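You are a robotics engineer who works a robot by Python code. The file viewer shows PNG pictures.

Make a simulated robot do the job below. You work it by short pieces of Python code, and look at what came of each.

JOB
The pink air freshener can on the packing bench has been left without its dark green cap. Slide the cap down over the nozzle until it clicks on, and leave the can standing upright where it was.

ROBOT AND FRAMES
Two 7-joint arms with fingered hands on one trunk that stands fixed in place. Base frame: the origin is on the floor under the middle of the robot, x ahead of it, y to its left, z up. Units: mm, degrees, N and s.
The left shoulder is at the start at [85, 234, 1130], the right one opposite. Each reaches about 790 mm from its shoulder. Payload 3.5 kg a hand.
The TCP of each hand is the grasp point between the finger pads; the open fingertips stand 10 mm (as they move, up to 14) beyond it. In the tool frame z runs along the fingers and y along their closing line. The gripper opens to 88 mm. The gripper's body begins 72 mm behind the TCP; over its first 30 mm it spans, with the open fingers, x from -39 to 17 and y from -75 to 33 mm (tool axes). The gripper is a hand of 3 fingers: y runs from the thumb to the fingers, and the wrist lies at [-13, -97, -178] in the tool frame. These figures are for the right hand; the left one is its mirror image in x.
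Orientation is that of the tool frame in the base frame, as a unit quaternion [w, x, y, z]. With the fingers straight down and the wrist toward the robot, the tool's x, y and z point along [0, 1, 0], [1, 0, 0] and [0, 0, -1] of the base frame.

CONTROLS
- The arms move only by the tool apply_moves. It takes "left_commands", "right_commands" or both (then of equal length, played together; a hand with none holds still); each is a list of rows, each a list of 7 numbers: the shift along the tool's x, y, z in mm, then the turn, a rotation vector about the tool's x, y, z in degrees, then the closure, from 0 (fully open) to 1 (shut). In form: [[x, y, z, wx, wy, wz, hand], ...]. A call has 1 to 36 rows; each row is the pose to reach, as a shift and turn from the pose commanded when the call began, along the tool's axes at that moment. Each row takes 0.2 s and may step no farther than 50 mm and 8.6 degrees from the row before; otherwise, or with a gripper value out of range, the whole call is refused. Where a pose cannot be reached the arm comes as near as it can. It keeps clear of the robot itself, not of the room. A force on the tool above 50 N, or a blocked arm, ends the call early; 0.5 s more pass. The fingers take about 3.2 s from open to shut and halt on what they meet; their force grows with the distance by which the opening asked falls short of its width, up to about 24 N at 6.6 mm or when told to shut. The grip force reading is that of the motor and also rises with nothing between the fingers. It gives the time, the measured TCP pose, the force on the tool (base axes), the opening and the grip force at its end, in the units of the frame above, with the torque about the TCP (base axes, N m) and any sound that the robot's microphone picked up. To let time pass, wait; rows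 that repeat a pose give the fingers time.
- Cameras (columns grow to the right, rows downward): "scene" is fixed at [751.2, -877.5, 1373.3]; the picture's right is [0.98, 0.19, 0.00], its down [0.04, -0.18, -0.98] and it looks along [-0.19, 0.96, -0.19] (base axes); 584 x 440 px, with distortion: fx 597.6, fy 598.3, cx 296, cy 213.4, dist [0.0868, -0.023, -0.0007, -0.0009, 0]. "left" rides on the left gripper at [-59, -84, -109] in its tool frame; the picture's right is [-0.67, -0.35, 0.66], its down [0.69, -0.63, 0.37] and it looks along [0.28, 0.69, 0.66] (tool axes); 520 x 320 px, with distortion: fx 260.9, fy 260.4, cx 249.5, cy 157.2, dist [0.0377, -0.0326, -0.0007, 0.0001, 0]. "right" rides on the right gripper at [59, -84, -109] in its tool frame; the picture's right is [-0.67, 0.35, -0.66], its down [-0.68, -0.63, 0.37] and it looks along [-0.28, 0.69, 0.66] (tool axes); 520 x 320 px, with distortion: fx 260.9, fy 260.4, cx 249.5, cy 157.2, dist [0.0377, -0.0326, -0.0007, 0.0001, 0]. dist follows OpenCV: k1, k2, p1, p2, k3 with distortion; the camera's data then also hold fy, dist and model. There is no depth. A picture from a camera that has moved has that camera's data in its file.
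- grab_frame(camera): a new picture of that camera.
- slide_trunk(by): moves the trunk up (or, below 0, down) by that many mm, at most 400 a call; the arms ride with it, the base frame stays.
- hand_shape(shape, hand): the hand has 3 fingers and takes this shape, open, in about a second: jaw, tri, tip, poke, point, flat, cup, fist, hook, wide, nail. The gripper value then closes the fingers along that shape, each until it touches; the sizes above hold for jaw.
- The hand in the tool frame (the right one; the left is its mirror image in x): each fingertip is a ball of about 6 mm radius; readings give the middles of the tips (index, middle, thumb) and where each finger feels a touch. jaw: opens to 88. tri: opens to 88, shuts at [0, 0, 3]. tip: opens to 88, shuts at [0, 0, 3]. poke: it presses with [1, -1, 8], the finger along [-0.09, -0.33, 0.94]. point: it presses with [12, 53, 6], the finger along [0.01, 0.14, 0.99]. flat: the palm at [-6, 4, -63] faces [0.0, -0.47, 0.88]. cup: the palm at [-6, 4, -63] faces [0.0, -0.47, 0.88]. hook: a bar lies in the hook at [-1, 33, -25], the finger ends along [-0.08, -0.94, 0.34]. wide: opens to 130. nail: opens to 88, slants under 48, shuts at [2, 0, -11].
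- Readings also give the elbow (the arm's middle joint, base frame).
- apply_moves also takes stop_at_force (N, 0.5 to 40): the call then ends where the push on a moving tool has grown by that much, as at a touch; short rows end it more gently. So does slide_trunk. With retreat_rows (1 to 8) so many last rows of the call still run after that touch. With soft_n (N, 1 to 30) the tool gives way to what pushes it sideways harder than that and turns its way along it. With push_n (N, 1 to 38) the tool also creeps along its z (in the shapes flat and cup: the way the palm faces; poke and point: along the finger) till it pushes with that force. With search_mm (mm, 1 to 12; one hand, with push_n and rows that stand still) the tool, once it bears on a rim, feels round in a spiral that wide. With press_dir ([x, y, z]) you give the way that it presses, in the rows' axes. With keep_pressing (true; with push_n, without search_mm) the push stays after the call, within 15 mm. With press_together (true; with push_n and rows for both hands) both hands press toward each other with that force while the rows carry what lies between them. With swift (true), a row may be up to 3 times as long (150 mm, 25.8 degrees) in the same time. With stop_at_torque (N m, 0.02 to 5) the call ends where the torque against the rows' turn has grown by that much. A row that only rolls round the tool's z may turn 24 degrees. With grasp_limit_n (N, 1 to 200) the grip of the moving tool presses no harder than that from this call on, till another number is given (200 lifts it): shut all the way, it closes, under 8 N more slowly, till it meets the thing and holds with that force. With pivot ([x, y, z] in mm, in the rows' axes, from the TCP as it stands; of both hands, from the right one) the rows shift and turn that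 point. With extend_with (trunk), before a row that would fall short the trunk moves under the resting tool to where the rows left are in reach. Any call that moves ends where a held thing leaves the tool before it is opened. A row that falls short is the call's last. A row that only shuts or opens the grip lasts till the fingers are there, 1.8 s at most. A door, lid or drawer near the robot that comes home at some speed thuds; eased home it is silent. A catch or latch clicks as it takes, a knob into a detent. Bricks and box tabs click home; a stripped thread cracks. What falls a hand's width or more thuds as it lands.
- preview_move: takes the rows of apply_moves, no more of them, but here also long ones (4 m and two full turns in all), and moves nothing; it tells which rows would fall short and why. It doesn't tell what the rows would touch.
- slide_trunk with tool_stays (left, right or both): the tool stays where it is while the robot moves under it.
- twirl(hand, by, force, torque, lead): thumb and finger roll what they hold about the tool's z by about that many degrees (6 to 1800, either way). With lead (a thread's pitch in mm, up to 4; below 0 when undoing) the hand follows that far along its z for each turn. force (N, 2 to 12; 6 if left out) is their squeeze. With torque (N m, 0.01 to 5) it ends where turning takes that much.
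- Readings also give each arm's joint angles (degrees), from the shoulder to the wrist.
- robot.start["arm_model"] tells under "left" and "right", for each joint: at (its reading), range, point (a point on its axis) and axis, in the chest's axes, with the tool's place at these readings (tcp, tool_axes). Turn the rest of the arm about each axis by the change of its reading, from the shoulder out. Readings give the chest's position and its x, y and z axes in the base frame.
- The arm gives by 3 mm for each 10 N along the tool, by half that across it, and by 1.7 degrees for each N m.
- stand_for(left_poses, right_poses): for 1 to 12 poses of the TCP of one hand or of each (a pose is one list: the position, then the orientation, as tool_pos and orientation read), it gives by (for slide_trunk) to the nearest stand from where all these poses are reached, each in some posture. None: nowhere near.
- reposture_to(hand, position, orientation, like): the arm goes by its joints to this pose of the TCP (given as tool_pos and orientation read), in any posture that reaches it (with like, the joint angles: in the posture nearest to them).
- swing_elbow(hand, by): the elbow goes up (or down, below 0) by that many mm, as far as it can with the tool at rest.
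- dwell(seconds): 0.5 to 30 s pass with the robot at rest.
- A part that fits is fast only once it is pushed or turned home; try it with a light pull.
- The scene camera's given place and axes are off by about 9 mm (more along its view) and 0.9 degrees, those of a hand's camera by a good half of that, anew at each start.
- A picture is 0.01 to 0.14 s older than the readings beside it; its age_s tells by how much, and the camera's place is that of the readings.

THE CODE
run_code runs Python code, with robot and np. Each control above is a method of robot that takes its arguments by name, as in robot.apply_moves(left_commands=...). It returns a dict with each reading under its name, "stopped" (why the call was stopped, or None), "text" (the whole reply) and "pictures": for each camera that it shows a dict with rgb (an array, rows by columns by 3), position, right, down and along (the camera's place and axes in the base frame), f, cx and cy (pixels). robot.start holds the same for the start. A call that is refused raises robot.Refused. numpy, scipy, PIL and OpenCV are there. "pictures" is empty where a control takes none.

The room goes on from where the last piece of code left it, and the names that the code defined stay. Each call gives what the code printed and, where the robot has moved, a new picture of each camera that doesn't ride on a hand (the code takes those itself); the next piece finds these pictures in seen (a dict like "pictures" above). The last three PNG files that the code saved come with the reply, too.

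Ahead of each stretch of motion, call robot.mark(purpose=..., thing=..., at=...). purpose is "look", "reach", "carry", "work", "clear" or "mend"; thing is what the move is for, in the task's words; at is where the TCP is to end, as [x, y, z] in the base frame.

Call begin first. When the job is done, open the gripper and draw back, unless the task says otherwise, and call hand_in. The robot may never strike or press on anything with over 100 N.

Request:
begin()

```text
The code runs in /workdir/runs/start0.
t: 0.0
left_tool_pos: [433.5, 369.3, 1247.0]
left_orientation: [0.001, 0.707, 0.708, -0.001]
left_contact_force: [1.0, -0.3, 0.5]
left_wrist_torque: [-0.01, 0.01, -0.01]
left_gripper_width: 87.3
left_finger_force: 0.2
left_shape: jaw
left_fingertips: [[-5.4, 49.0, 2.0], [9.1, 49.8, 2.7], [0.0, -50.2, 1.3]]
left_joint angles: [92.0, 97.5, -30.3, 102.1, 141.6, -126.0, 77.3]
left_elbow: [167.9, 507.5, 1229.9]
right_tool_pos: [402.3, -39.6, 1253.1]
right_orientation: [0.001, 0.707, 0.708, -0.001]
right_contact_force: [0.2, 0.5, -0.2]
right_wrist_torque: [-0.04, -0.01, 0.0]
right_gripper_width: 87.4
right_finger_force: 0.1
right_shape: jaw
right_fingertips: [[5.2, 49.3, 1.8], [-9.1, 50.3, 2.7], [-0.5, -49.5, 1.1]]
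right_joint angles: [147.7, 56.9, -81.4, 104.8, 141.7, -111.4, 116.3]
right_elbow: [251.2, -329.4, 1373.6]
trunk travel left (down, up): [-198.0, 257.0]
chest position: [25.2, 2.4, 1119.0]
chest axes: [[0.9843, -0.0002, -0.1763], [0.0, 1.0, -0.0011], [0.1763, 0.0011, 0.9843]]
at 0 s; pictures: scene
```

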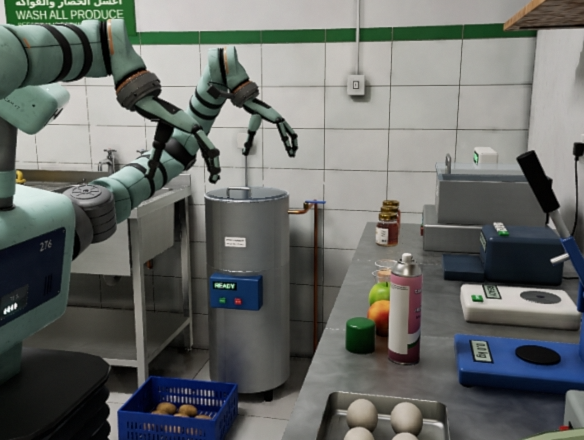

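```python
from PIL import Image
import cv2, json
print({k:v for k,v in robot.start.items() if k not in ('pictures','text')})
P={}
for c in ['scene','left','right']:
    r=robot.grab_frame(camera=c)
    p=r['pictures'][c]; P[c]=p
    print(c,{k:v for k,v in p.items() if k!='rgb'})
Image.fromarray(P['scene']['rgb'][220:400,310:460]).resize((900,1080),Image.BICUBIC).save('s.png')
for c in ['left','right']:
    Image.fromarray(P[c]['rgb']).resize((1040,640),Image.BICUBIC).save(c+'.png')
```

```text
{'stopped': None, 't': 0.0, 'left_tool_pos': [433.5, 369.3, 1247.0], 'left_orientation': [0.001, 0.707, 0.708, -0.001], 'left_contact_force': [1.0, -0.3, 0.5], 'left_wrist_torque': [-0.01, 0.01, -0.01], 'left_gripper_width': 87.3, 'left_finger_force': 0.2, 'left_shape': 'jaw', 'left_fingertips': [[-5.4, 49.0, 2.0], [9.1, 49.8, 2.7], [0.0, -50.2, 1.3]], 'left_joint angles': [92.0, 97.5, -30.3, 102.1, 141.6, -126.0, 77.3], 'left_elbow': [167.9, 507.5, 1229.9], 'right_tool_pos': [402.3, -39.6, 1253.1], 'right_orientation': [0.001, 0.707, 0.708, -0.001], 'right_contact_force': [0.2, 0.5, -0.2], 'right_wrist_torque': [-0.04, -0.01, 0.0], 'right_gripper_width': 87.4, 'right_finger_force': 0.1, 'right_shape': 'jaw', 'right_fingertips': [[5.2, 49.3, 1.8], [-9.1, 50.3, 2.7], [-0.5, -49.5, 1.1]], 'right_joint angles': [147.7, 56.9, -81.4, 104.8, 141.7, -111.4, 116.3], 'right_elbow': [251.2, -329.4, 1373.6], 'trunk travel left (down, up)': [-198.0, 257.0], 'chest position': [25.2, 2.4, 1119.0], 'chest axes': [[0.9843, -0.0002, -0.1763], [0.0, 1.0, -0.0011], [0.1763, 0.0011, 0.9843]], 'arm_model': {'left': {'at': [91.97, 97.5, -30.34, 102.13, 141.59, -126.04, 77.29], 'range': [[-66.0, 170.0], [-23.0, 147.0], [-147.0, 147.0], [2.0, 144.0], [-164.0, 164.0], [-164.0, 164.0], [-172.0, 172.0]], 'point':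 [[36.7, 171.7, 1.0], [56.6, 233.0, 20.8], [71.7, 317.9, 47.7], [120.4, 506.1, 134.2], [166.4, 481.9, 214.8], [248.0, 378.5, 357.8], [288.4, 378.6, 320.4]], 'axis': [[0.001, -0.955, -0.2966], [-0.0369, -0.2964, 0.9543], [-0.1672, -0.9397, -0.2983], [0.869, 0.0025, -0.4949], [-0.4202, 0.5318, -0.7352], [-0.9404, -0.1913, -0.2811], [-0.7345, -0.0014, 0.6787]], 'slides': [False, False, False, False, False, False, False], 'tcp': [375.1, 366.1, 200.0], 'tool_axes': [[-0.0011, 1.0, 0.0008], [0.984, 0.001, 0.1782], [0.1781, 0.001, -0.984]]}, 'right': {'at': [147.68, 56.9, -81.4, 104.78, 141.66, -111.42, 116.27], 'range': [[-66.0, 170.0], [-23.0, 147.0], [-147.0, 147.0], [2.0, 144.0], [-164.0, 164.0], [-164.0, 164.0], [-172.0, 172.0]], 'point': [[36.8, -174.3, 0.6], [47.4, -230.9, 35.7], [84.3, -268.7, 108.9], [176.7, -330.9, 290.2], [198.7, -245.8, 328.7], [217.9, -54.4, 356.8], [258.3, -54.3, 319.5]], 'axis': [[-0.0006, -0.9557, 0.2944], [0.8465, -0.1573, -0.5087], [0.4092, -0.4191, 0.8105], [-0.8879, 0.0218, 0.4595], [0.0989, 0.9846, 0.1444], [0.8939, 0.3844, 0.2308], [0.7341, 0.0018, -0.679]], 'slides': [False, False, False, False, False, False, False], 'tcp': [344.8, -41.4, 199.0], 'tool_axes': [[-0.0015, 1.0, 0.001], [0.9841, 0.0013, 0.1777], [0.1777, 0.0013, -0.9841]]}}}
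scene {'position': array([ 751.2, -877.5, 1373.3]), 'right': array([0.9813, 0.1926, 0.    ]), 'down': array([ 0.0361, -0.1838, -0.9823]), 'along': array([-0.1892,  0.9639, -0.1873]), 'f': 597.6, 'cx': 296.0, 'cy': 213.4, 'fy': 598.3, 'dist': array([ 0.0868, -0.023 , -0.0007, -0.0009,  0.    ]), 'model': 'radial', 'age_s': 0.121}
left {'position': array([ 348.4,  308.9, 1356.8]), 'right': array([-0.3478, -0.6715, -0.6544]), 'down': array([-0.6304,  0.6841, -0.3669]), 'along': array([ 0.694 ,  0.285 , -0.6612]), 'f': 260.9, 'cx': 249.5, 'cy': 157.2, 'fy': 260.4, 'dist': array([ 0.0377, -0.0326, -0.0007,  0.0001,  0.    ]), 'model': 'radial', 'age_s': 0.111}
right {'position': array([ 321.6,   20.2, 1362.8]), 'right': array([ 0.3505, -0.6695,  0.6549]), 'down': array([-0.6292, -0.6863, -0.3649]), 'along': array([ 0.6938, -0.2841, -0.6617]), 'f': 260.9, 'cx': 249.5, 'cy': 157.2, 'fy': 260.4, 'dist': array([ 0.0377, -0.0326, -0.0007,  0.0001,  0.    ]), 'model': 'radial', 'age_s': 0.136}
at 0 s; pictures: s.png, left.png, right.png
```

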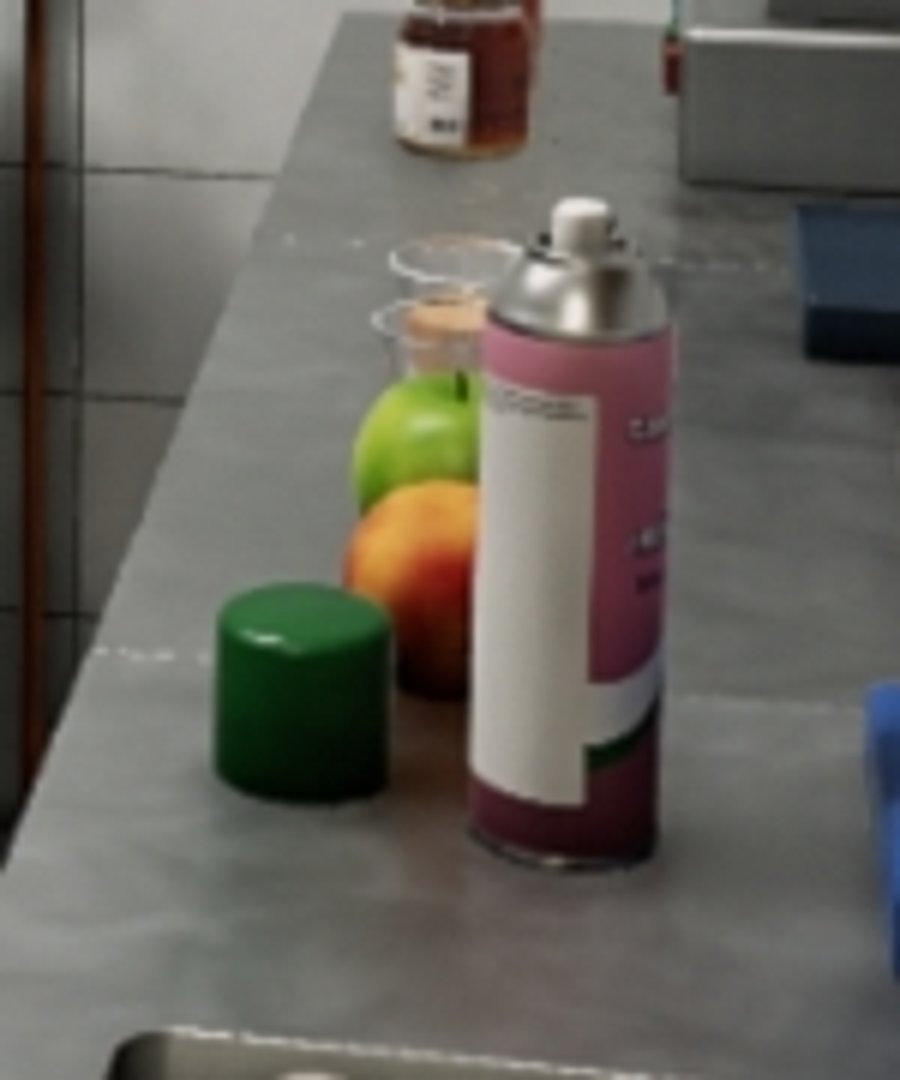

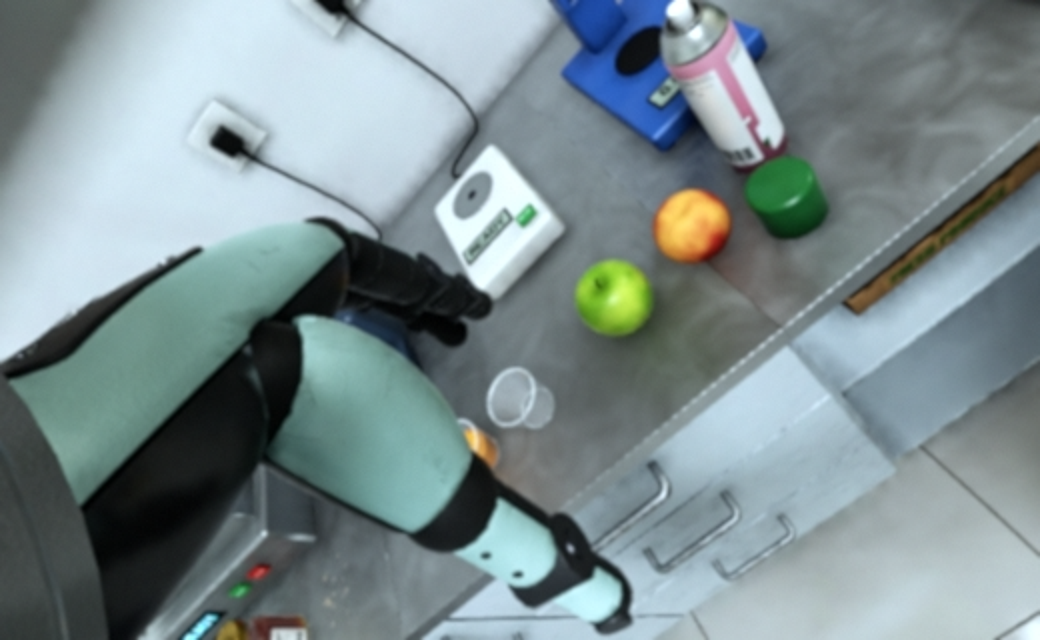

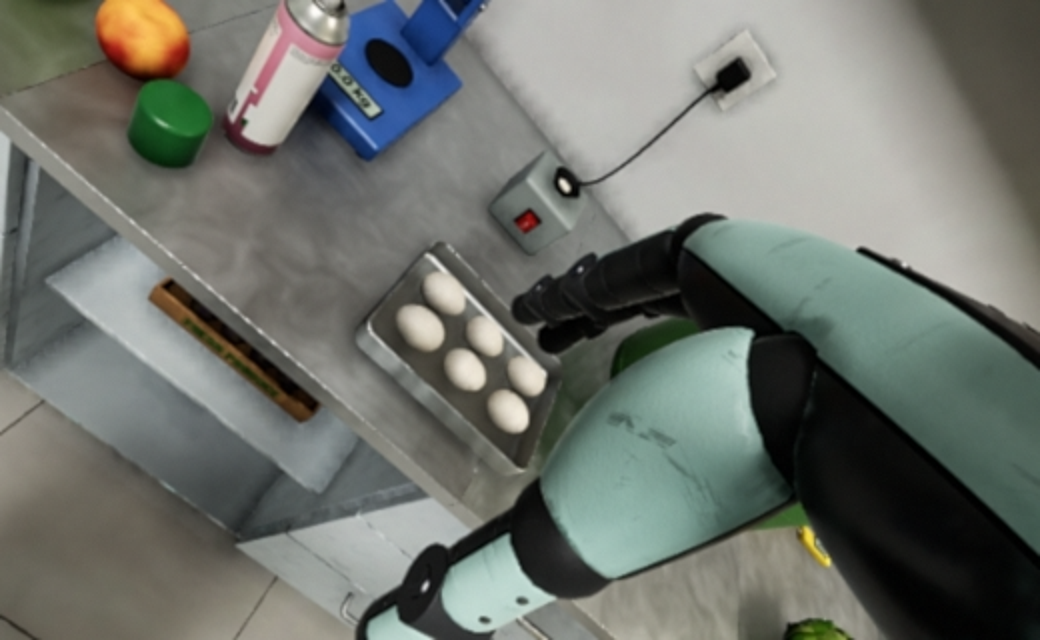

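```python
from scipy.spatial.transform import Rotation as Rot, Slerp
from scipy.optimize import least_squares
from PIL import ImageDraw
def KD(p): return np.array([[p['f'],0,p['cx']],[0,p['fy'],p['cy']],[0,0,1.]]),np.array(p['dist'],float)
def RC(p):
    M=np.array([p['right'],p['down'],p['along']],float)
    u,s,vt=np.linalg.svd(M); return u@vt
def ray(p,uv):
    K,D=KD(p); n=cv2.undistortPoints(np.array([[uv]],float),K,D)[0,0]
    d=RC(p).T@np.array([n[0],n[1],1]); return np.array(p['position'],float),d/np.linalg.norm(d)
def proj(p,X):
    K,D=KD(p); X=np.atleast_2d(X); Xc=(X-np.array(p['position']))@RC(p).T
    return cv2.projectPoints(Xc.reshape(-1,1,3),np.zeros(3),np.zeros(3),K,D)[0][:,0]
def tri(obs):
    A=np.zeros((3,3));b=np.zeros(3)
    for p,uv in obs:
        o,d=ray(p,uv);M=np.eye(3)-np.outer(d,d);A+=M;b+=M@o
    X=np.linalg.solve(A,b)
    return X,[np.round(proj(p,X)[0]-uv,1) for p,uv in obs]
def crop(p,box,s,name,pts=None,grid=10):
    x0,y0,x1,y1=box
    im=Image.fromarray(p['rgb']).crop(box).resize(((x1-x0)*s,(y1-y0)*s),Image.BICUBIC)
    d=ImageDraw.Draw(im)
    if grid:
        for x in range((x0//grid+1)*grid,x1,grid):
            X=(x-x0+.5)*s; d.line([X,0,X,8],fill='yellow'); d.text((X-8,9),str(x),fill='yellow')
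        for y in range((y0//grid+1)*grid,y1,grid):
            Y=(y-y0+.5)*s; d.line([0,Y,8,Y],fill='yellow'); d.text((10,Y-5),str(y),fill='yellow')
    if pts is not None:
        for u,v in pts:
            X=(u-x0+.5)*s;Y=(v-y0+.5)*s; d.ellipse([X-1,Y-1,X+1,Y+1],fill='red')
    if name: im.save(name)
    return im
print('captop',tri([(P['scene'],(360.2,321.9)),(P['left'],(390.5,91.3)),(P['right'],(86,53.5))]))
print('nozzle',tri([(P['scene'],(406.7,254.2)),(P['left'],(339,4))]))
print('peach',tri([(P['left'],(345.8,112.5)),(P['right'],(71,17.5))]))
crop(P['scene'],(330,240,440,375),8,'s.png')
crop(P['left'],(310,0,430,130),8,'left.png')
crop(P['right'],(50,0,190,100),8,'right.png')
```

```text
captop (array([652.17819236, 201.91902252, 950.08667626]), [array([-5.9,  4.2]), array([-4.8, -1.7]), array([ 1.9, -2.8])])
nozzle (array([ 738.32022704,  172.87320607, 1093.50059071]), [array([-4.2,  4.9]), array([-6.3, -4.1])])
peach (array([689.22541534, 269.39164277, 935.68316058]), [array([-0.7, -0.8]), array([-0.9,  0.7])])
at 0 s; pictures: s.png, left.png, right.png
```

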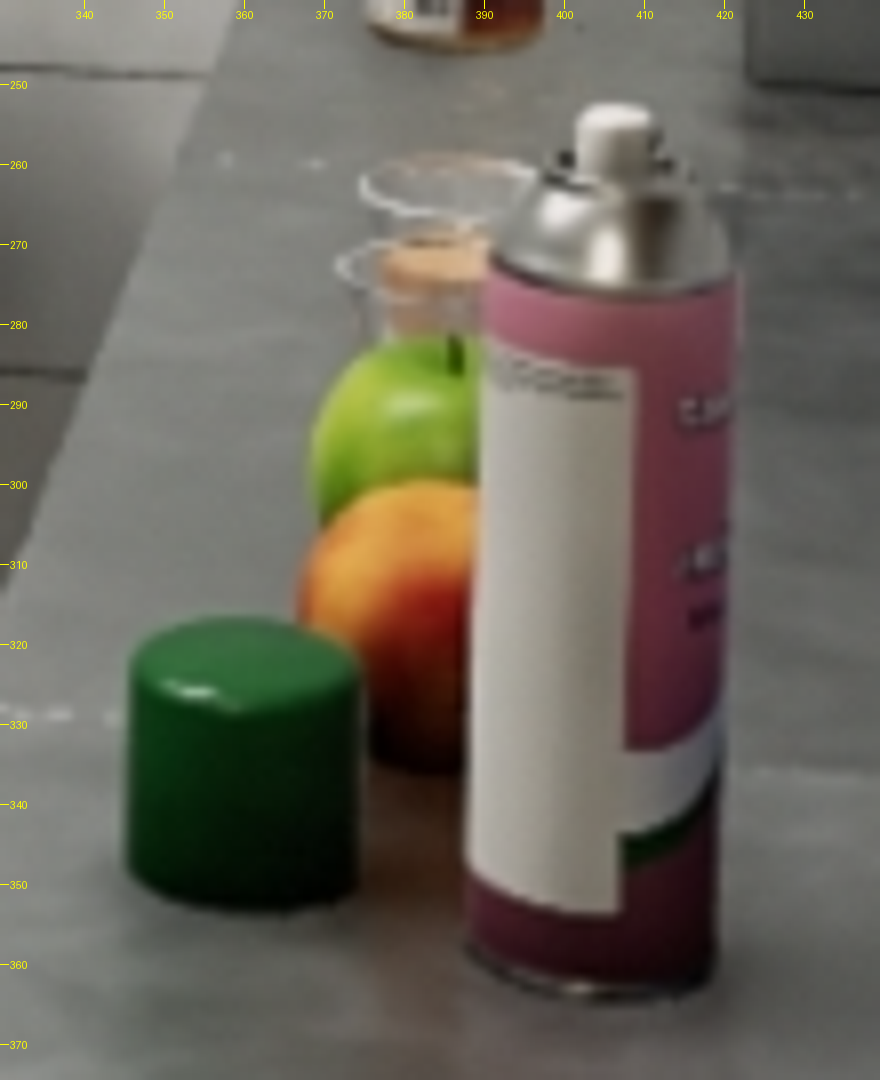

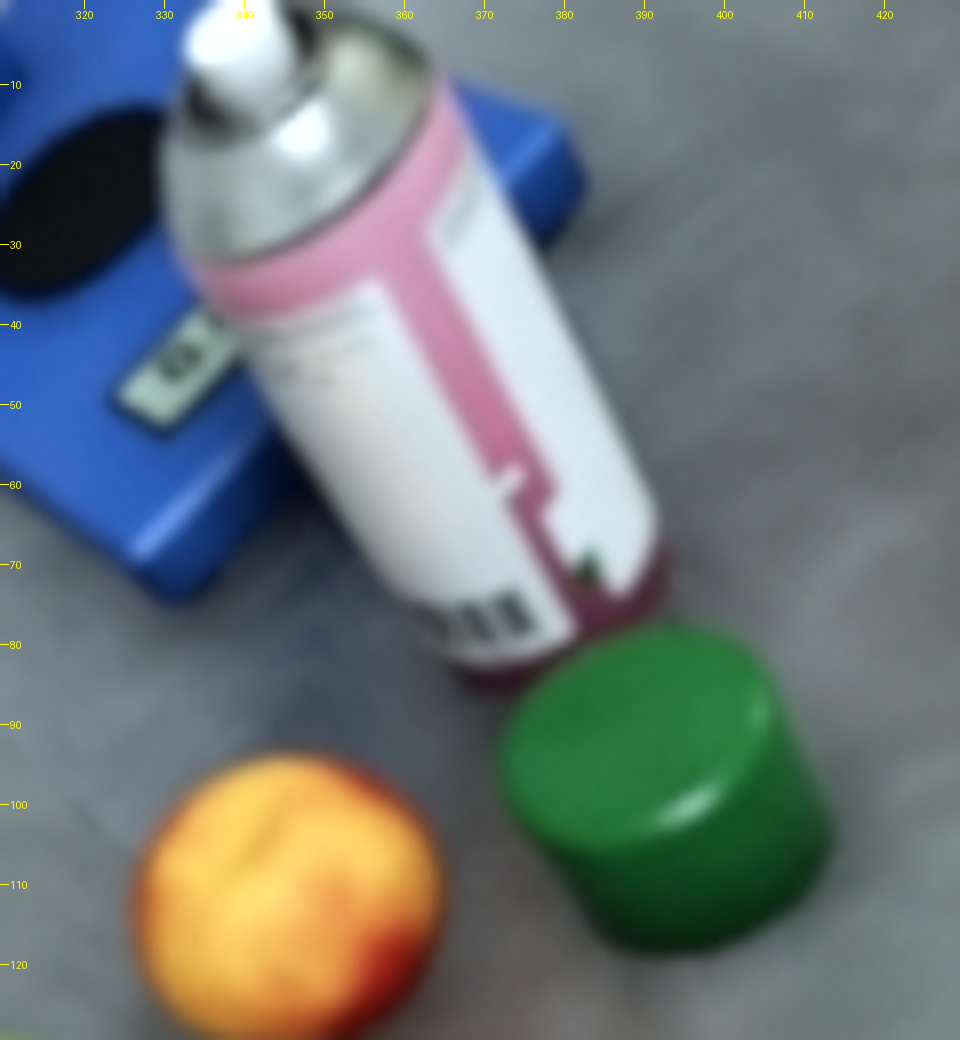

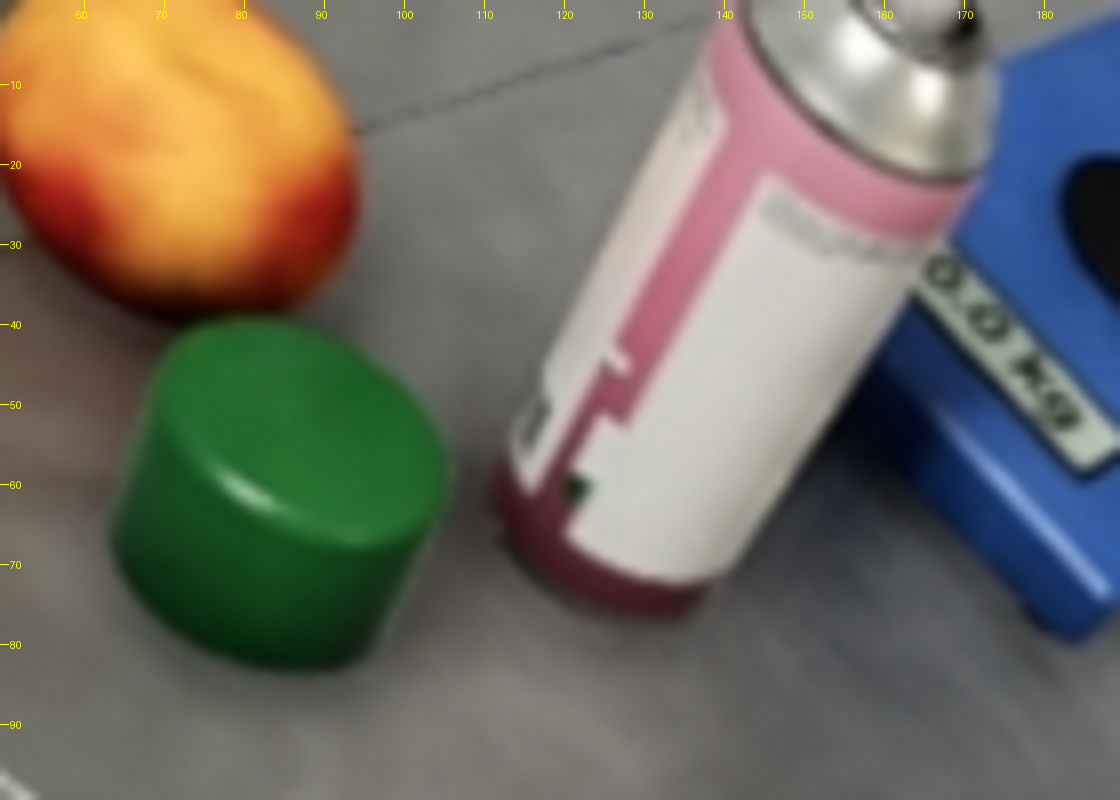

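```python
def Rq(q): return Rot.from_quat([q[1],q[2],q[3],q[0]])
def qR(R):
    q=R.as_quat(); return [q[3],q[0],q[1],q[2]]
def tips(r,h): return np.array(r[h+'_tool_pos'])+Rq(r[h+'_orientation']).apply(np.array(r[h+'_fingertips']))
S=robot.start
TL=tips(S,'left');TR=tips(S,'right')
print(proj(P['scene'],TL),proj(P['scene'],TR),proj(P['left'],TL),proj(P['right'],TR))
crop(P['scene'],(135,110,315,200),6,'s.png',np.vstack([proj(P['scene'],TL),proj(P['scene'],TR)]))
crop(P['left'],(190,120,330,320),5,'left.png',proj(P['left'],TL))
crop(P['right'],(170,120,310,320),5,'right.png',proj(P['right'],TR))
for a,b in [((383,70.7),(121.5,60.8)),((362.5,28),(145,21.5)),((356.2,34),(140.3,14.8)),((386.5,74),(120.2,66.7)),((381.5,78.5),(116,61)),((389.3,91.3),(86.7,52.8))]:
    print(tri([(P['left'],a),(P['right'],b)]))
R0=Rot.from_matrix(np.array([[0,1,0],[1,0,0],[0,0,-1.]]).T)
def Ry(yaw): return Rot.from_euler('z',yaw,degrees=True)*R0
for yaw in [10,0,-10,-20,-40]:
    print(yaw,robot.stand_for(left_poses=[[648,200,930]+qR(Ry(yaw)),[733,170,1145]+qR(Ry(yaw)),[733,170,1075]+qR(Ry(yaw))])['text'])
for yaw in [0,-60,-75]:
    print(yaw,robot.stand_for(left_poses=[[648,200,930]+qR(Ry(yaw))])['text'])
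```

```text
[[284.44722523 160.71692762]
 [286.22800224 160.40039908]
 [240.11781068 159.21611638]] [[207.63171968 182.5181149 ]
 [205.0379242  184.4258456 ]
 [143.39002478 180.69933865]] [[234.55816499 148.83758904]
 [221.73576141 162.51566343]
 [295.42288808 294.27412803]] [[262.64279689 151.88541549]
 [275.49762339 165.40773543]
 [199.75145103 302.87871023]]
(array([707.57361504, 170.52778879, 927.20783167]), [array([-0.6, -0.6]), array([-0.6,  0.5])])
(array([ 706.66680137,  167.35992367, 1039.52799356]), [array([-0.7, -0.8]), array([-0.7,  0.6])])
(array([ 707.98768639,  179.18203414, 1040.04786801]), [array([-0.9, -1.1]), array([-1. ,  0.9])])
(array([708.25502976, 167.60883975, 911.5915007 ]), [array([-0.5, -0.5]), array([-0.5,  0.4])])
(array([707.82799041, 179.37890575, 914.13673449]), [array([-0.8, -0.9]), array([-0.9,  0.7])])
(array([647.31242489, 200.41990955, 948.07239013]), [array([-0.5, -0.5]), array([-0.5,  0.4])])
10 by: None
0 by: None
-10 by: None
-20 by: None
-40 by: None
0 by: 0.0
-60 by: -100.0
-75 by: -100.0
at 0 s; pictures: scene, s.png, left.png, right.png
```

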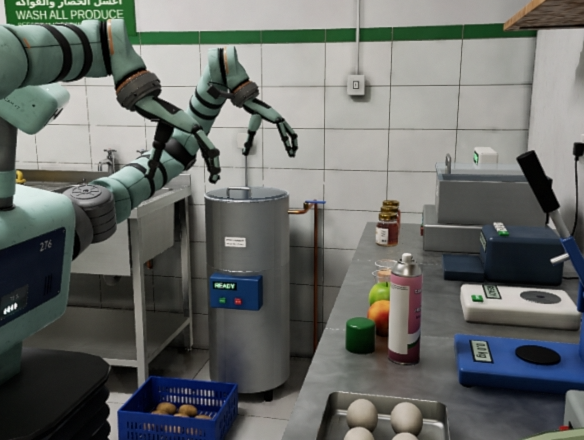

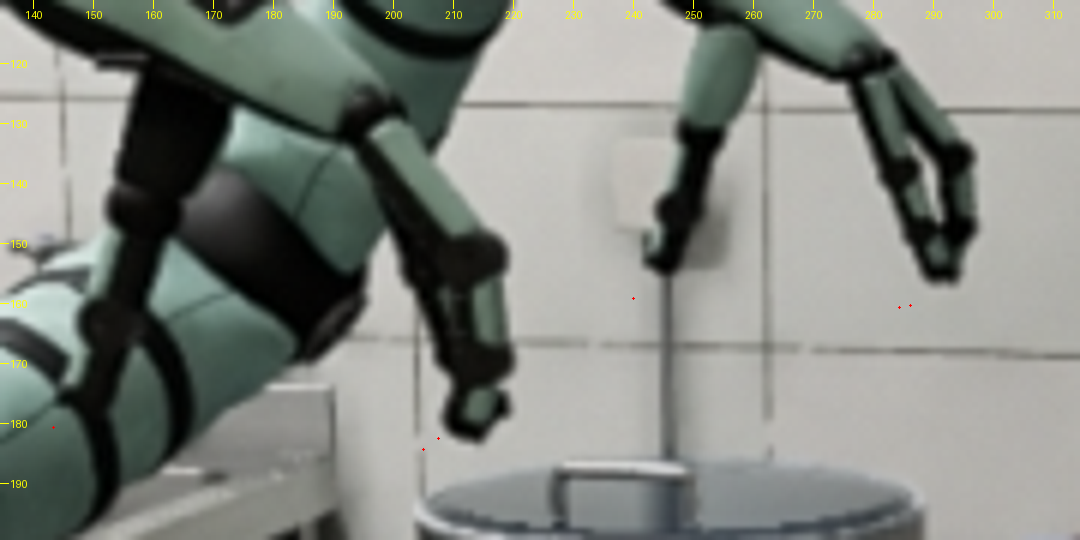

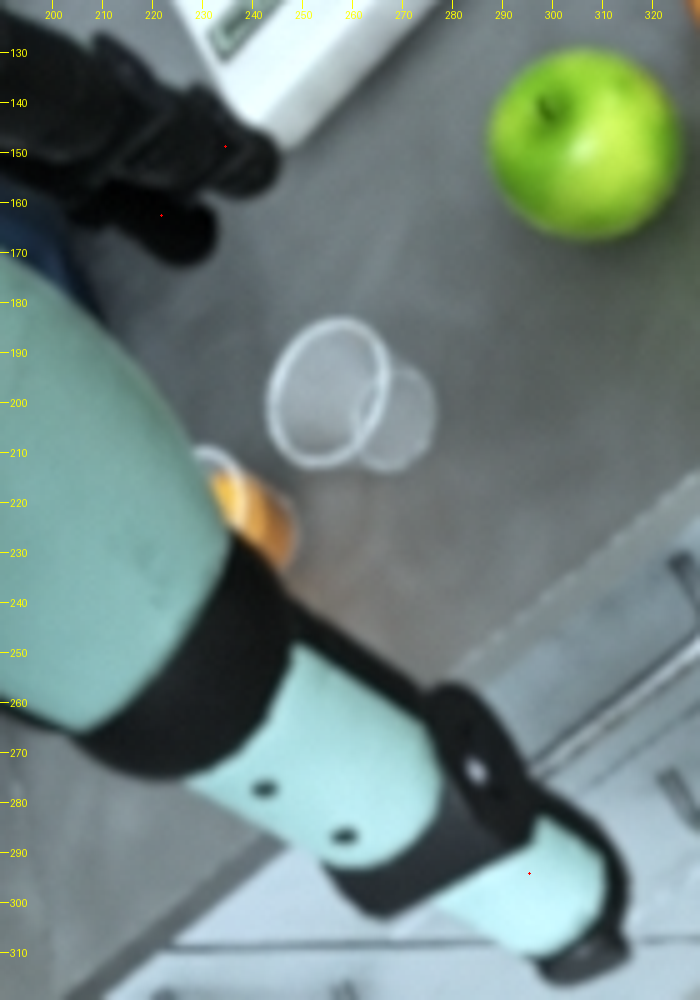

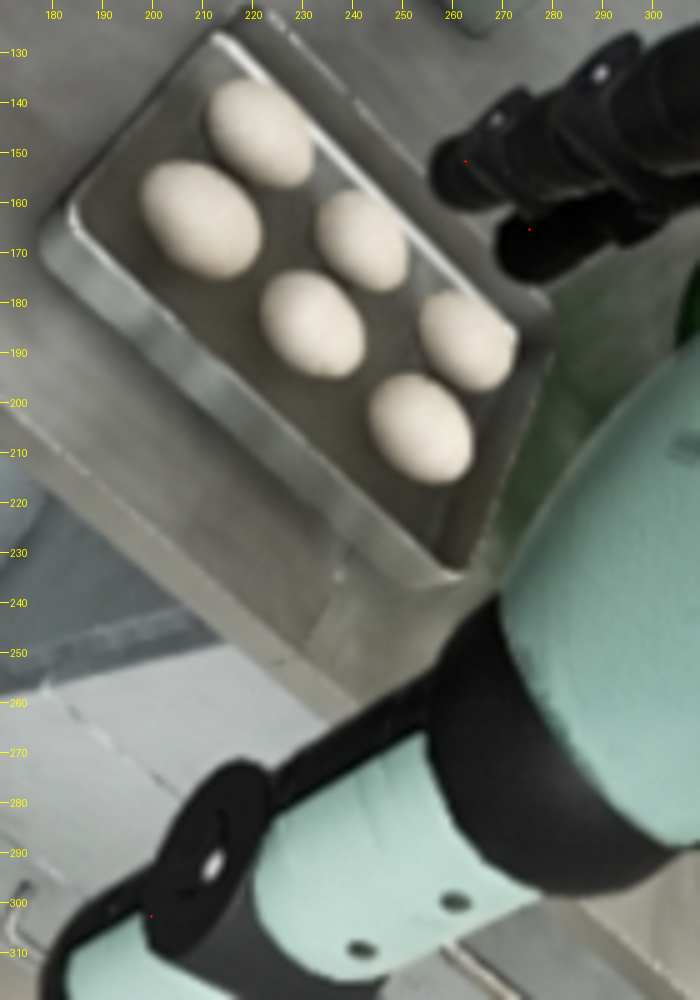

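```python
for z in [1060,1080,1100,1120,1140]:
    print(z,[robot.stand_for(left_poses=[[733,170,z]+qR(Ry(yaw))])['text'] for yaw in [10,0,-15]])
def rel(r,h,pos,R,g):
    p0=np.array(r[h+'_tool_pos']);Rr=Rq(r[h+'_orientation'])
    return list(Rr.inv().apply(np.array(pos)-p0))+list(np.degrees((Rr.inv()*R).as_rotvec()))+[g]
rows=[rel(S,'left',p,Ry(0),0) for p in [[647,200,1020],[647,200,930],[647,200,1130],[733,170,1130],[733,170,1075]]]
print(robot.preview_move(left_commands=rows)['text'])
```

```text
1060 ['by: -100.0', 'by: -100.0', 'by: None']
1080 ['by: None', 'by: None', 'by: None']
1100 ['by: None', 'by: None', 'by: None']
1120 ['by: None', 'by: None', 'by: None']
1140 ['by: None', 'by: None', 'by: None']
every row is in reach
left fingertips at the last pose, as now bent (base frame): [[780.0, 164.0, 1074.0], [781.0, 178.0, 1073.0], [681.0, 169.0, 1075.0]]
at 0 s; pictures: scene
```

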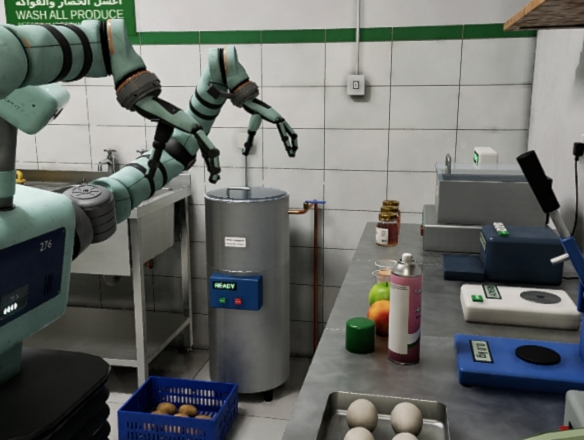

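```python
AM=S['arm_model']['left']
q0=np.array(AM['at']);pts=np.array(AM['point']);axs=np.array(AM['axis']);axs/=np.linalg.norm(axs,axis=1)[:,None]
rng=np.array(AM['range'])
def fk(q,st=S):
    C=np.array(st['chest axes']).T;c=np.array(st['chest position'])
    R=np.eye(3);t=np.zeros(3);J=[]
    for i in range(7):
        J.append(c+C@(R@pts[i]+t))
        Ri=Rot.from_rotvec(axs[i]*np.radians(q[i]-q0[i])).as_matrix()
        t=t+R@(pts[i]-Ri@pts[i]);R=R@Ri
    return c+C@(R@np.array(AM['tcp'])+t),Rot.from_matrix(C@R@np.array(AM['tool_axes']).T),np.array(J)
print(fk(q0)[0],fk(q0)[1].as_matrix().round(2),fk(q0)[2].round())
def ik(pos,R,qi,st=S):
    def f(q):
        p,Rr,_=fk(q,st); return np.r_[p-pos,np.degrees((Rr.inv()*R).as_rotvec())*3,(q-qi)*0.01]
    s=least_squares(f,np.clip(qi,rng[:,0]+.1,rng[:,1]-.1),bounds=(rng[:,0],rng[:,1]))
    return s.x,np.linalg.norm(s.fun[:6])
def RR(yaw,pitch=0,roll=0): return Ry(yaw)*Rot.from_euler('y',roll,degrees=True)*Rot.from_euler('x',-pitch,degrees=True)
for o in [(0,0,0),(0,10,0),(0,15,0),(-30,0,20),(-45,0,30),(-60,0,40),(-60,0,60),(-75,0,50),(-90,0,60),(-60,0,75),(30,0,-20),(45,0,-30),(60,0,-45),(90,0,-60)]:
    R=RR(*o);q=q0.copy();print(o,'z',R.apply([0,0,1]).round(2),'wrist',R.apply([13,-97,-178]).round(),'cam',R.apply([-59,-84,-109]).round())
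    for p in [[647,200,1020],[647,200,928],[733,170,1135],[733,170,1075]]:
        q,e=ik(np.array(p),R,q);print('   ',p,q.round(),round(e,1),fk(q)[2][3].round())
```

```text
[ 429.67093  368.64498 1249.32716] [[-0.  1.  0.]
 [ 1.  0. -0.]
 [-0.  0. -1.]] [[  62.  174. 1113.]
 [  85.  235. 1129.]
 [ 104.  320. 1153.]
 [ 167.  509. 1229.]
 [ 227.  485. 1301.]
 [ 332.  381. 1427.]
 [ 366.  381. 1383.]]
(0, 0, 0) z [ 0.  0. -1.] wrist [-97.  13. 178.] cam [-84. -59. 109.]
    [647, 200, 1020] [ 83.  53. -48.  85.  88. -97.  75.] 0.0 [ 342.  393. 1116.]
    [647, 200, 928] [ 73.  51. -51.  86.  76. -87.  73.] 0.0 [ 333.  398. 1068.]
    [733, 170, 1135] [108.  31. -45.  30.  85. -95.  47.] 0.0 [ 378.  250. 1205.]
    [733, 170, 1075] [ 99.  34. -46.  43.  83. -92.  53.] 0.0 [ 382.  281. 1161.]
(0, 10, 0) z [ 0.17  0.   -0.98] wrist [-126.   13.  158.] cam [-102.  -59.   93.]
    [647, 200, 1020] [ 78.  56. -47.  94.  75. -91.  78.] 0.0 [ 329.  412. 1101.]
    [647, 200, 928] [ 69.  54. -50.  95.  63. -81.  78.] 0.0 [ 318.  414. 1055.]
    [733, 170, 1135] [ 99.  39. -44.  54.  78. -91.  58.] 0.0 [ 377.  304. 1171.]
    [733, 170, 1075] [ 92.  40. -45.  61.  74. -87.  61.] 0.0 [ 375.  321. 1135.]
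(0, 15, 0) z [ 0.26  0.   -0.97] wrist [-140.   13.  147.] cam [-109.  -59.   84.]
    [647, 200, 1020] [ 75.  57. -46.  98.  69. -88.  80.] 0.0 [ 322.  420. 1094.]
    [647, 200, 928] [ 66.  54. -50.  98.  55. -78.  81.] 0.0 [ 311.  421. 1047.]
    [733, 170, 1135] [ 96.  41. -44.  62.  73. -88.  61.] 0.0 [ 373.  321. 1159.]
    [733, 170, 1075] [ 89.  42. -45.  67.  68. -83.  64.] 0.0 [ 370.  335. 1124.]
(-30, 0, 20) z [ 0.17  0.3  -0.94] wrist [-108.    6.  172.] cam [-119.  -38.   82.]
    [647, 200, 1020] [ 81.  54. -48.  89.  84. -91.  39.] 0.0 [ 340.  397. 1110.]
    [647, 200, 928] [ 72.  51. -50.  89.  72. -81.  38.] 0.0 [ 330.  400. 1063.]
    [733, 170, 1135] [104.  34. -44.  41.  84. -92.  16.] 0.0 [ 380.  271. 1190.]
    [733, 170, 1075] [ 96.  36. -46.  51.  81. -88.  20.] 0.0 [ 381.  294. 1150.]
(-45, 0, 30) z [ 0.35  0.35 -0.87] wrist [-124.   14.  161.] cam [-134.  -15.   65.]
    [647, 200, 1020] [ 78.  56. -47.  94.  79. -84.  21.] 0.0 [ 330.  411. 1102.]
    [647, 200, 928] [ 69.  53. -49.  94.  67. -74.  21.] 0.0 [ 319.  413. 1054.]
    [733, 170, 1135] [ 99.  38. -43.  53.  84. -87.   1.] 0.0 [ 377.  300. 1172.]
    [733, 170, 1075] [ 92.  39. -44.  60.  80. -82.   4.] 0.0 [ 376.  317. 1135.]
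(-60, 0, 40) z [ 0.56  0.32 -0.77] wrist [-139.   32.  145.] cam [-142.   15.   46.]
    [647, 200, 1020] [ 73.  59. -44.  98.  76. -72.   1.] 0.0 [ 314.  430. 1090.]
    [647, 200, 928] [ 63.  55. -46.  98.  62. -63.   0.] 0.0 [ 302.  429. 1040.]
    [733, 170, 1135] [ 94.  43. -41.  62.  84. -80. -16.] 0.0 [ 371.  330. 1152.]
    [733, 170, 1075] [ 87.  43. -42.  68.  79. -74. -15.] 0.0 [ 367.  344. 1116.]
(-60, 0, 60) z [ 0.75  0.43 -0.5 ] wrist [-176.   10.  100.] cam [-149.   11.    3.]
    [647, 200, 1020] [ 74.  64. -57. 109.  47. -65.  13.] 0.0 [ 303.  443. 1101.]
    [647, 200, 928] [ 64.  58. -59. 105.  30. -59.  17.] 0.0 [ 296.  438. 1047.]
    [733, 170, 1135] [ 91.  50. -53.  80.  63. -65.  -8.] 0.0 [ 356.  367. 1148.]
    [733, 170, 1075] [ 85.  50. -54.  83.  55. -61.  -4.] 0.0 [ 353.  374. 1115.]
(-75, 0, 50) z [ 0.74  0.2  -0.64] wrist [-149.   61.  124.] cam [-139.   50.   25.]
    [647, 200, 1020] [ 65.  61. -39. 101.  76. -58. -24.] 0.0 [ 293.  448. 1071.]
    [647, 200, 928] [ 56.  57. -40.  99.  64. -49. -27.] 0.0 [ 279.  443. 1020.]
    [733, 170, 1135] [ 88.  46. -37.  69.  88. -70. -37.] 0.0 [ 361.  358. 1130.]
    [733, 170, 1075] [ 80.  46. -38.  73.  82. -64. -38.] 0.0 [ 354.  368. 1095.]
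(-90, 0, 60) z [ 0.87  0.   -0.5 ] wrist [-148.   97.  100.] cam [-124.   84.    3.]
    [647, 200, 1020] [ 54.  56. -24.  99.  87. -54. -59.] 0.0 [ 276.  446. 1018.]
    [647, 200, 928] [ 45.  50. -25.  96.  81. -45. -69.] 0.0 [255. 436. 970.]
    [733, 170, 1135] [ 80.  45. -27.  70.  96. -66. -65.] 0.0 [ 355.  367. 1096.]
    [733, 170, 1075] [ 73.  44. -27.  73.  92. -60. -68.] 0.0 [ 345.  374. 1059.]
(-60, 0, 75) z [ 0.84  0.48 -0.26] wrist [-194.   -0.   59.] cam [-146.   12.  -29.]
    [647, 200, 1020] [ 77.  65. -69. 113.  24. -66.  26.] 0.0 [ 304.  443. 1110.]
    [647, 200, 928] [ 68.  59. -72. 107.   7. -63.  33.] 0.0 [ 302.  434. 1055.]
    [733, 170, 1135] [ 96.  55. -70.  88.  42. -56.   7.] 0.0 [ 347.  382. 1168.]
    [733, 170, 1075] [ 89.  54. -70.  89.  32. -55.  13.] 0.0 [ 348.  384. 1133.]
(30, 0, -20) z [ 0.17 -0.3  -0.94] wrist [-121.   15.  163.] cam [-64. -58. 123.]
    [647, 200, 1020] [ 78.  56. -47.  93.  81. -99. 115.] 0.0 [ 331.  409. 1103.]
    [647, 200, 928] [ 69.  53. -50.  93.  69. -88. 115.] 0.0 [ 321.  412. 1057.]
    [733, 170, 1135] [100.  38. -44.  50.  81. -99.  94.] 0.0 [ 377.  297. 1177.]
    [733, 170, 1075] [ 93.  39. -46.  58.  78. -94.  97.] 0.0 [ 376.  315. 1140.]
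(45, 0, -30) z [ 0.35 -0.35 -0.87] wrist [-139.    2.  148.] cam [-62. -57. 124.]
    [647, 200, 1020] [  76.   55.  -46.   98.   75. -103.  138.] 0.0 [ 328.  412. 1091.]
    [647, 200, 928] [ 67.  53. -50.  98.  61. -93. 138.] 0.0 [ 316.  414. 1046.]
    [733, 170, 1135] [  97.   40.  -44.   61.   75. -101.  119.] 0.0 [ 375.  313. 1160.]
    [733, 170, 1075] [ 90.  41. -46.  67.  71. -97. 122.] 0.0 [ 373.  328. 1126.]
(60, 0, -45) z [ 0.61 -0.35 -0.71] wrist [-165.  -16.  117.] cam [-73. -55. 119.]
    [647, 200, 1020] [  70.   53.  -44.  105.   62. -109.  163.] 0.0 [ 323.  410. 1060.]
    [647, 200, 928] [ 62.  51. -50. 103.  48. -98. 165.] 0.0 [ 308.  411. 1020.]
    [733, 170, 1135] [  91.   41.  -43.   73.   64. -104.  146.] 0.0 [ 373.  327. 1132.]
    [733, 170, 1075] [ 84.  41. -45.  77.  59. -99. 149.] 0.0 [ 368.  338. 1100.]
(90, 0, -60) z [ 0.87 -0.   -0.5 ] wrist [-161.  -97.   78.] cam [-65. -84. 106.]
    [647, 200, 1020] [  57.   16.  -20.   98.   18. -132.  172.] 0.0 [317. 267. 934.]
    [647, 200, 928] [  47.   15.  -24.   93.    5. -117.  172.] 0.0 [280. 269. 895.]
    [733, 170, 1135] [  82.   13.  -15.   66.   14. -120.  163.] 0.0 [ 376.  210. 1054.]
    [733, 170, 1075] [  76.   12.  -18.   69.   11. -116.  166.] 0.0 [ 366.  219. 1017.]
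at 0 s; pictures: none, as the robot has not moved
```

```python
st=S
def show(r):
    print({k:r[k] for k in r if k in('stopped','t') or (k.startswith('left_') and k!='left_shape') or 'sound' in k or 'chest p' in k})
def path(way,R1,g0,g1,n):
    from scipy.interpolate import BPoly
    p0=np.array(st['left_tool_pos']);Ra=Rq(st['left_orientation'])
    B=BPoly(np.array([p0]+[np.array(w,float) for w in way])[:,None,:],[0,1])
    uu=np.linspace(0,1,400);X=B(uu);L=np.r_[0,np.cumsum(np.linalg.norm(np.diff(X,axis=0),axis=1))]
    sl=Slerp([0,1],Rot.concatenate([Ra,R1]));rows=[]
    for i in range(1,n+1):
        s=(1-np.cos(np.pi*i/n))/2
        rows.append(rel(st,'left',B(np.interp(s*L[-1],L,uu)),sl(min(s,1)),g0+(g1-g0)*s))
    return rows
RG=RR(-45,0,30); zt=RG.apply([0,0,1])
G=np.array([647.3,200.4,930.])
H=G-np.array([12,12,-58])
rows=path([H+np.array([-20,0,120])],RG,0,0.1,18)
print(robot.preview_move(left_commands=rows)['text'])
robot.mark(purpose='reach',thing='dark green cap',at=H.tolist())
st=robot.apply_moves(left_commands=rows);print(st['text'])
P1={c:robot.grab_frame(camera=c)['pictures'][c] for c in ['scene','left','right']};S1=st
crop(P1['left'],(0,0,520,320),2,'left.png',grid=50)
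crop(P1['scene'],(280,220,440,375),6,'s.png',proj(P1['scene'],tips(st,'left')))
```

```text
every row is in reach
left fingertips at the last pose, as now bent (base frame): [[646.0, 150.0, 1105.0], [656.0, 158.0, 1111.0], [579.0, 223.0, 1109.0]]
t: 4.7
left_tool_pos: [613.0, 187.2, 1110.0]
left_orientation: [-0.101, 0.893, 0.37, 0.237]
left_contact_force: [-1.5, 0.0, 0.4]
left_wrist_torque: [0.02, -0.01, 0.02]
left_gripper_width: 80.9
left_finger_force: 0.2
left_shape: jaw
left_fingertips: [[-5.1, 46.2, 3.6], [8.6, 46.6, 2.8], [0.4, -46.2, 2.2]]
left_joint angles: [81.3, 52.0, -31.9, 97.7, 90.7, -108.5, 29.7]
left_elbow: [340.8, 392.2, 1117.0]
right_tool_pos: [404.0, -40.1, 1252.5]
right_orientation: [0.001, 0.707, 0.708, -0.001]
right_contact_force: [-0.2, -0.3, -0.9]
right_wrist_torque: [-0.01, 0.0, 0.02]
right_gripper_width: 87.8
right_finger_force: 0.0
right_shape: jaw
right_fingertips: [[5.2, 49.3, 1.8], [-9.1, 50.3, 2.7], [-0.5, -49.5, 1.1]]
right_joint angles: [147.7, 56.9, -81.4, 104.8, 141.7, -111.4, 116.3]
right_elbow: [250.6, -329.5, 1374.5]
left joints allow a turn about the tool's z of: [100.0, -70.0]
trunk travel left (down, up): [-198.0, 257.0]
chest position: [26.4, 0.9, 1119.8]
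chest axes: [[0.9844, -0.0001, -0.1761], [0.0, 1.0, -0.0005], [0.1761, 0.0005, 0.9844]]
at 5 s; pictures: scene, left.png, s.png
```

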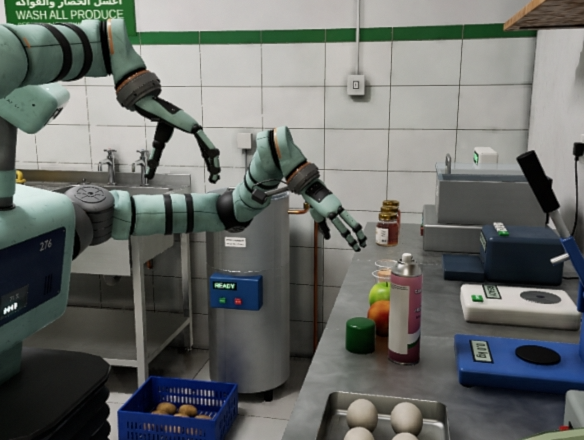

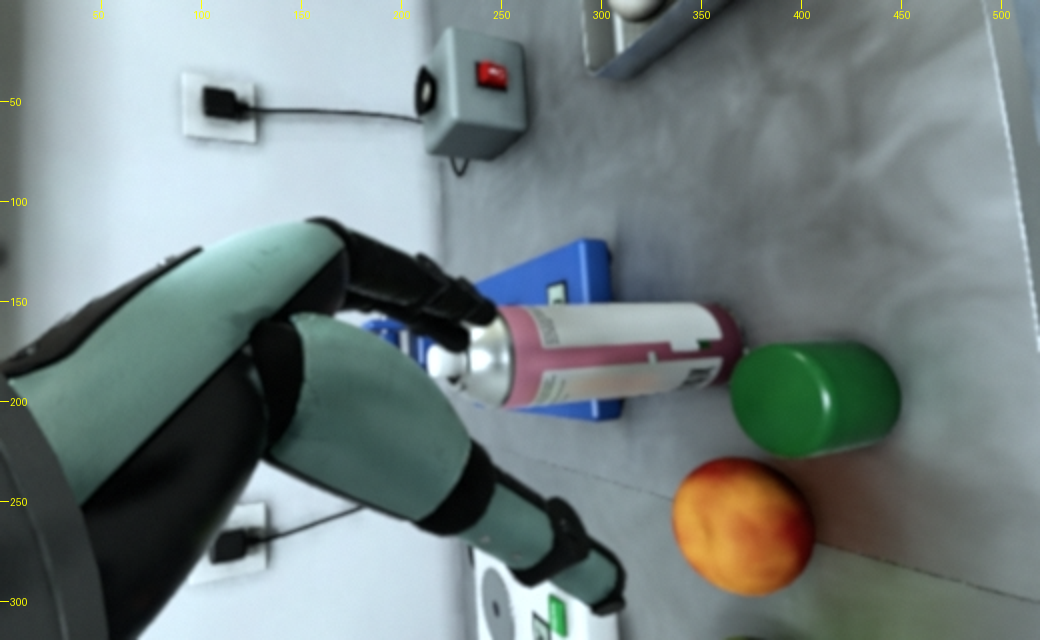

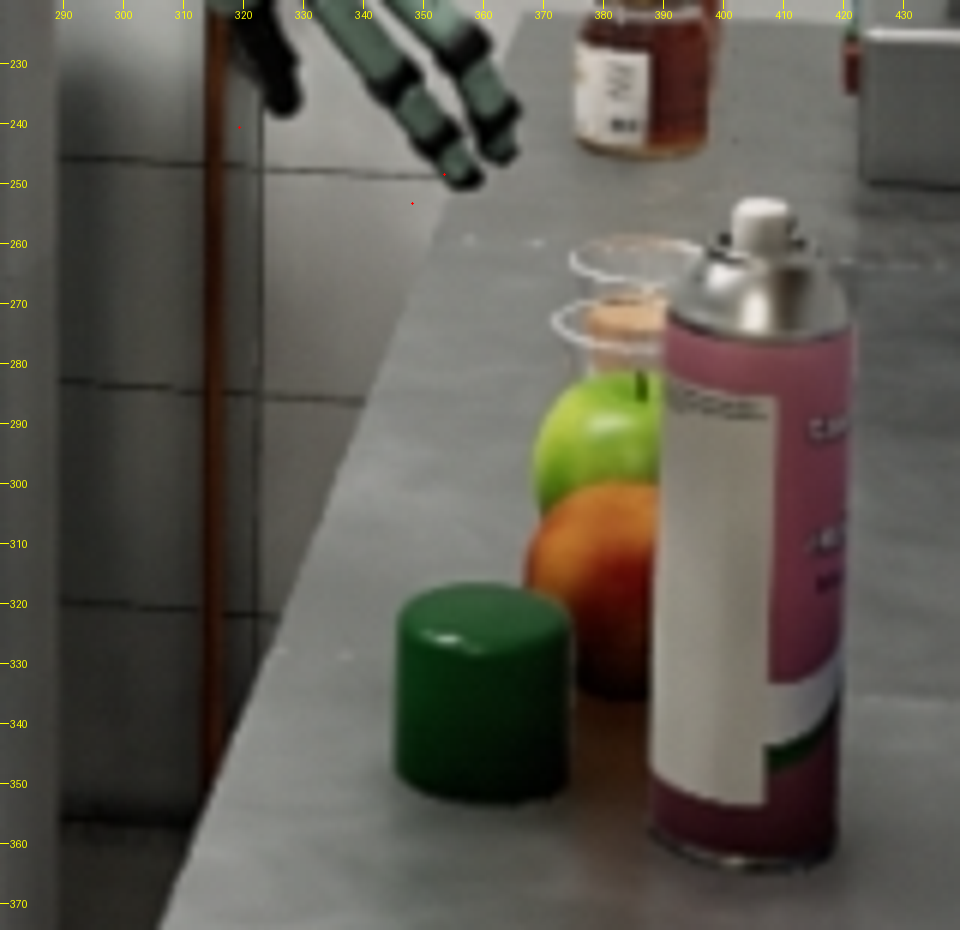

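```python
from scipy.spatial import ConvexHull
from scipy.ndimage import map_coordinates, gaussian_filter
def ring(c,r,z,R=None,n=120):
    a=np.linspace(0,2*np.pi,n,endpoint=False);X=np.c_[r*np.cos(a),r*np.sin(a),np.full(n,z)]
    if R is not None:X=R.apply(X)
    return X+np.array(c)
def capmodel(c,r,h,R=None,b=2.5,n=120):
    return np.vstack([ring(c,r,0,R,n),ring(c,r,h-b,R,n),ring(c,r-b*.293,h-b*.293,R,n),ring(c,r-b,h,R,n)])
def hull(uv): return uv[ConvexHull(uv).vertices]
def resample(poly,step=2):
    Q=np.vstack([poly,poly[:1]]);L=np.r_[0,np.cumsum(np.linalg.norm(np.diff(Q,axis=0),axis=1))]
    s=np.arange(0,L[-1],step);X=np.c_[np.interp(s,L,Q[:,0]),np.interp(s,L,Q[:,1])]
    T=np.roll(X,-1,0)-np.roll(X,1,0);T/=np.linalg.norm(T,axis=1)[:,None]
    return X,np.c_[T[:,1],-T[:,0]]
def edges(p,X,N,w=4,thr=6):
    im=p['rgb'].astype(float);ts=np.arange(-w,w+.01,.25);out=[]
    for x,n in zip(X,N):
        Q=x+ts[:,None]*n
        if Q.min()<1 or Q[:,0].max()>im.shape[1]-2 or Q[:,1].max()>im.shape[0]-2: continue
        v=np.stack([map_coordinates(im[...,k],[Q[:,1],Q[:,0]],order=1) for k in range(3)],1)
        g=np.linalg.norm(gaussian_filter(v,(2.5,0),order=(1,0),mode='nearest'),axis=1)*4
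        i=g.argmax()
        if 1<i<len(ts)-2 and g[i]>thr:
            d=(g[i-1]-g[i+1])/(2*(g[i-1]-2*g[i]+g[i+1]));out.append(x+(ts[i]+d*.25)*n)
    return np.array(out)
def sd(uv,E):
    eq=ConvexHull(uv).equations; return (E@eq[:,:2].T+eq[:,2]).max(1)
p=P1['left']
A=resample(hull(proj(p,capmodel([647.3,200.4,896],28,52))))[0]
B=resample(hull(proj(p,np.vstack([ring([736,171,0],29,896),ring([736,171,0],29,1060)]))))[0]
crop(p,(205,135,460,240),5,'left.png',np.vstack([A,B]))
for a,b,c in [((383,70.7),(121.5,60.8),(351.3,172)),((362.5,28),(145,21.5),(271.5,174)),((356.2,34),(140.3,14.8),(271.5,185.5)),((386.5,74),(120.2,66.7),(361,169.5)),((381.5,78.5),(116,61),(360.5,178.3))]:
    print(tri([(P['left'],a),(P['right'],b),(p,c)]))
```

```text
(array([707.95644297, 170.84913597, 928.90051183]), [array([-1.2, -1.1]), array([-0.4, -0.2]), array([ 2.5, -0.7])])
(array([ 705.90600844,  167.62068115, 1041.1284992 ]), [array([-0.9, -1.2]), array([-0.8, -0.1]), array([ 1.4, -0.6])])
(array([ 707.25661185,  179.30208579, 1041.51298379]), [array([-1. , -1.5]), array([-1. ,  0.3]), array([ 1.3, -0.4])])
(array([708.76094525, 168.16345465, 912.66136807]), [array([-1.1, -0.7]), array([-0.4, -0.2]), array([ 1.8, -1. ])])
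(array([708.2848772 , 179.51953955, 915.36032262]), [array([-1.2, -1.3]), array([-0.6,  0.2]), array([ 2. , -0.3])])
at 5 s; pictures: left.png
```

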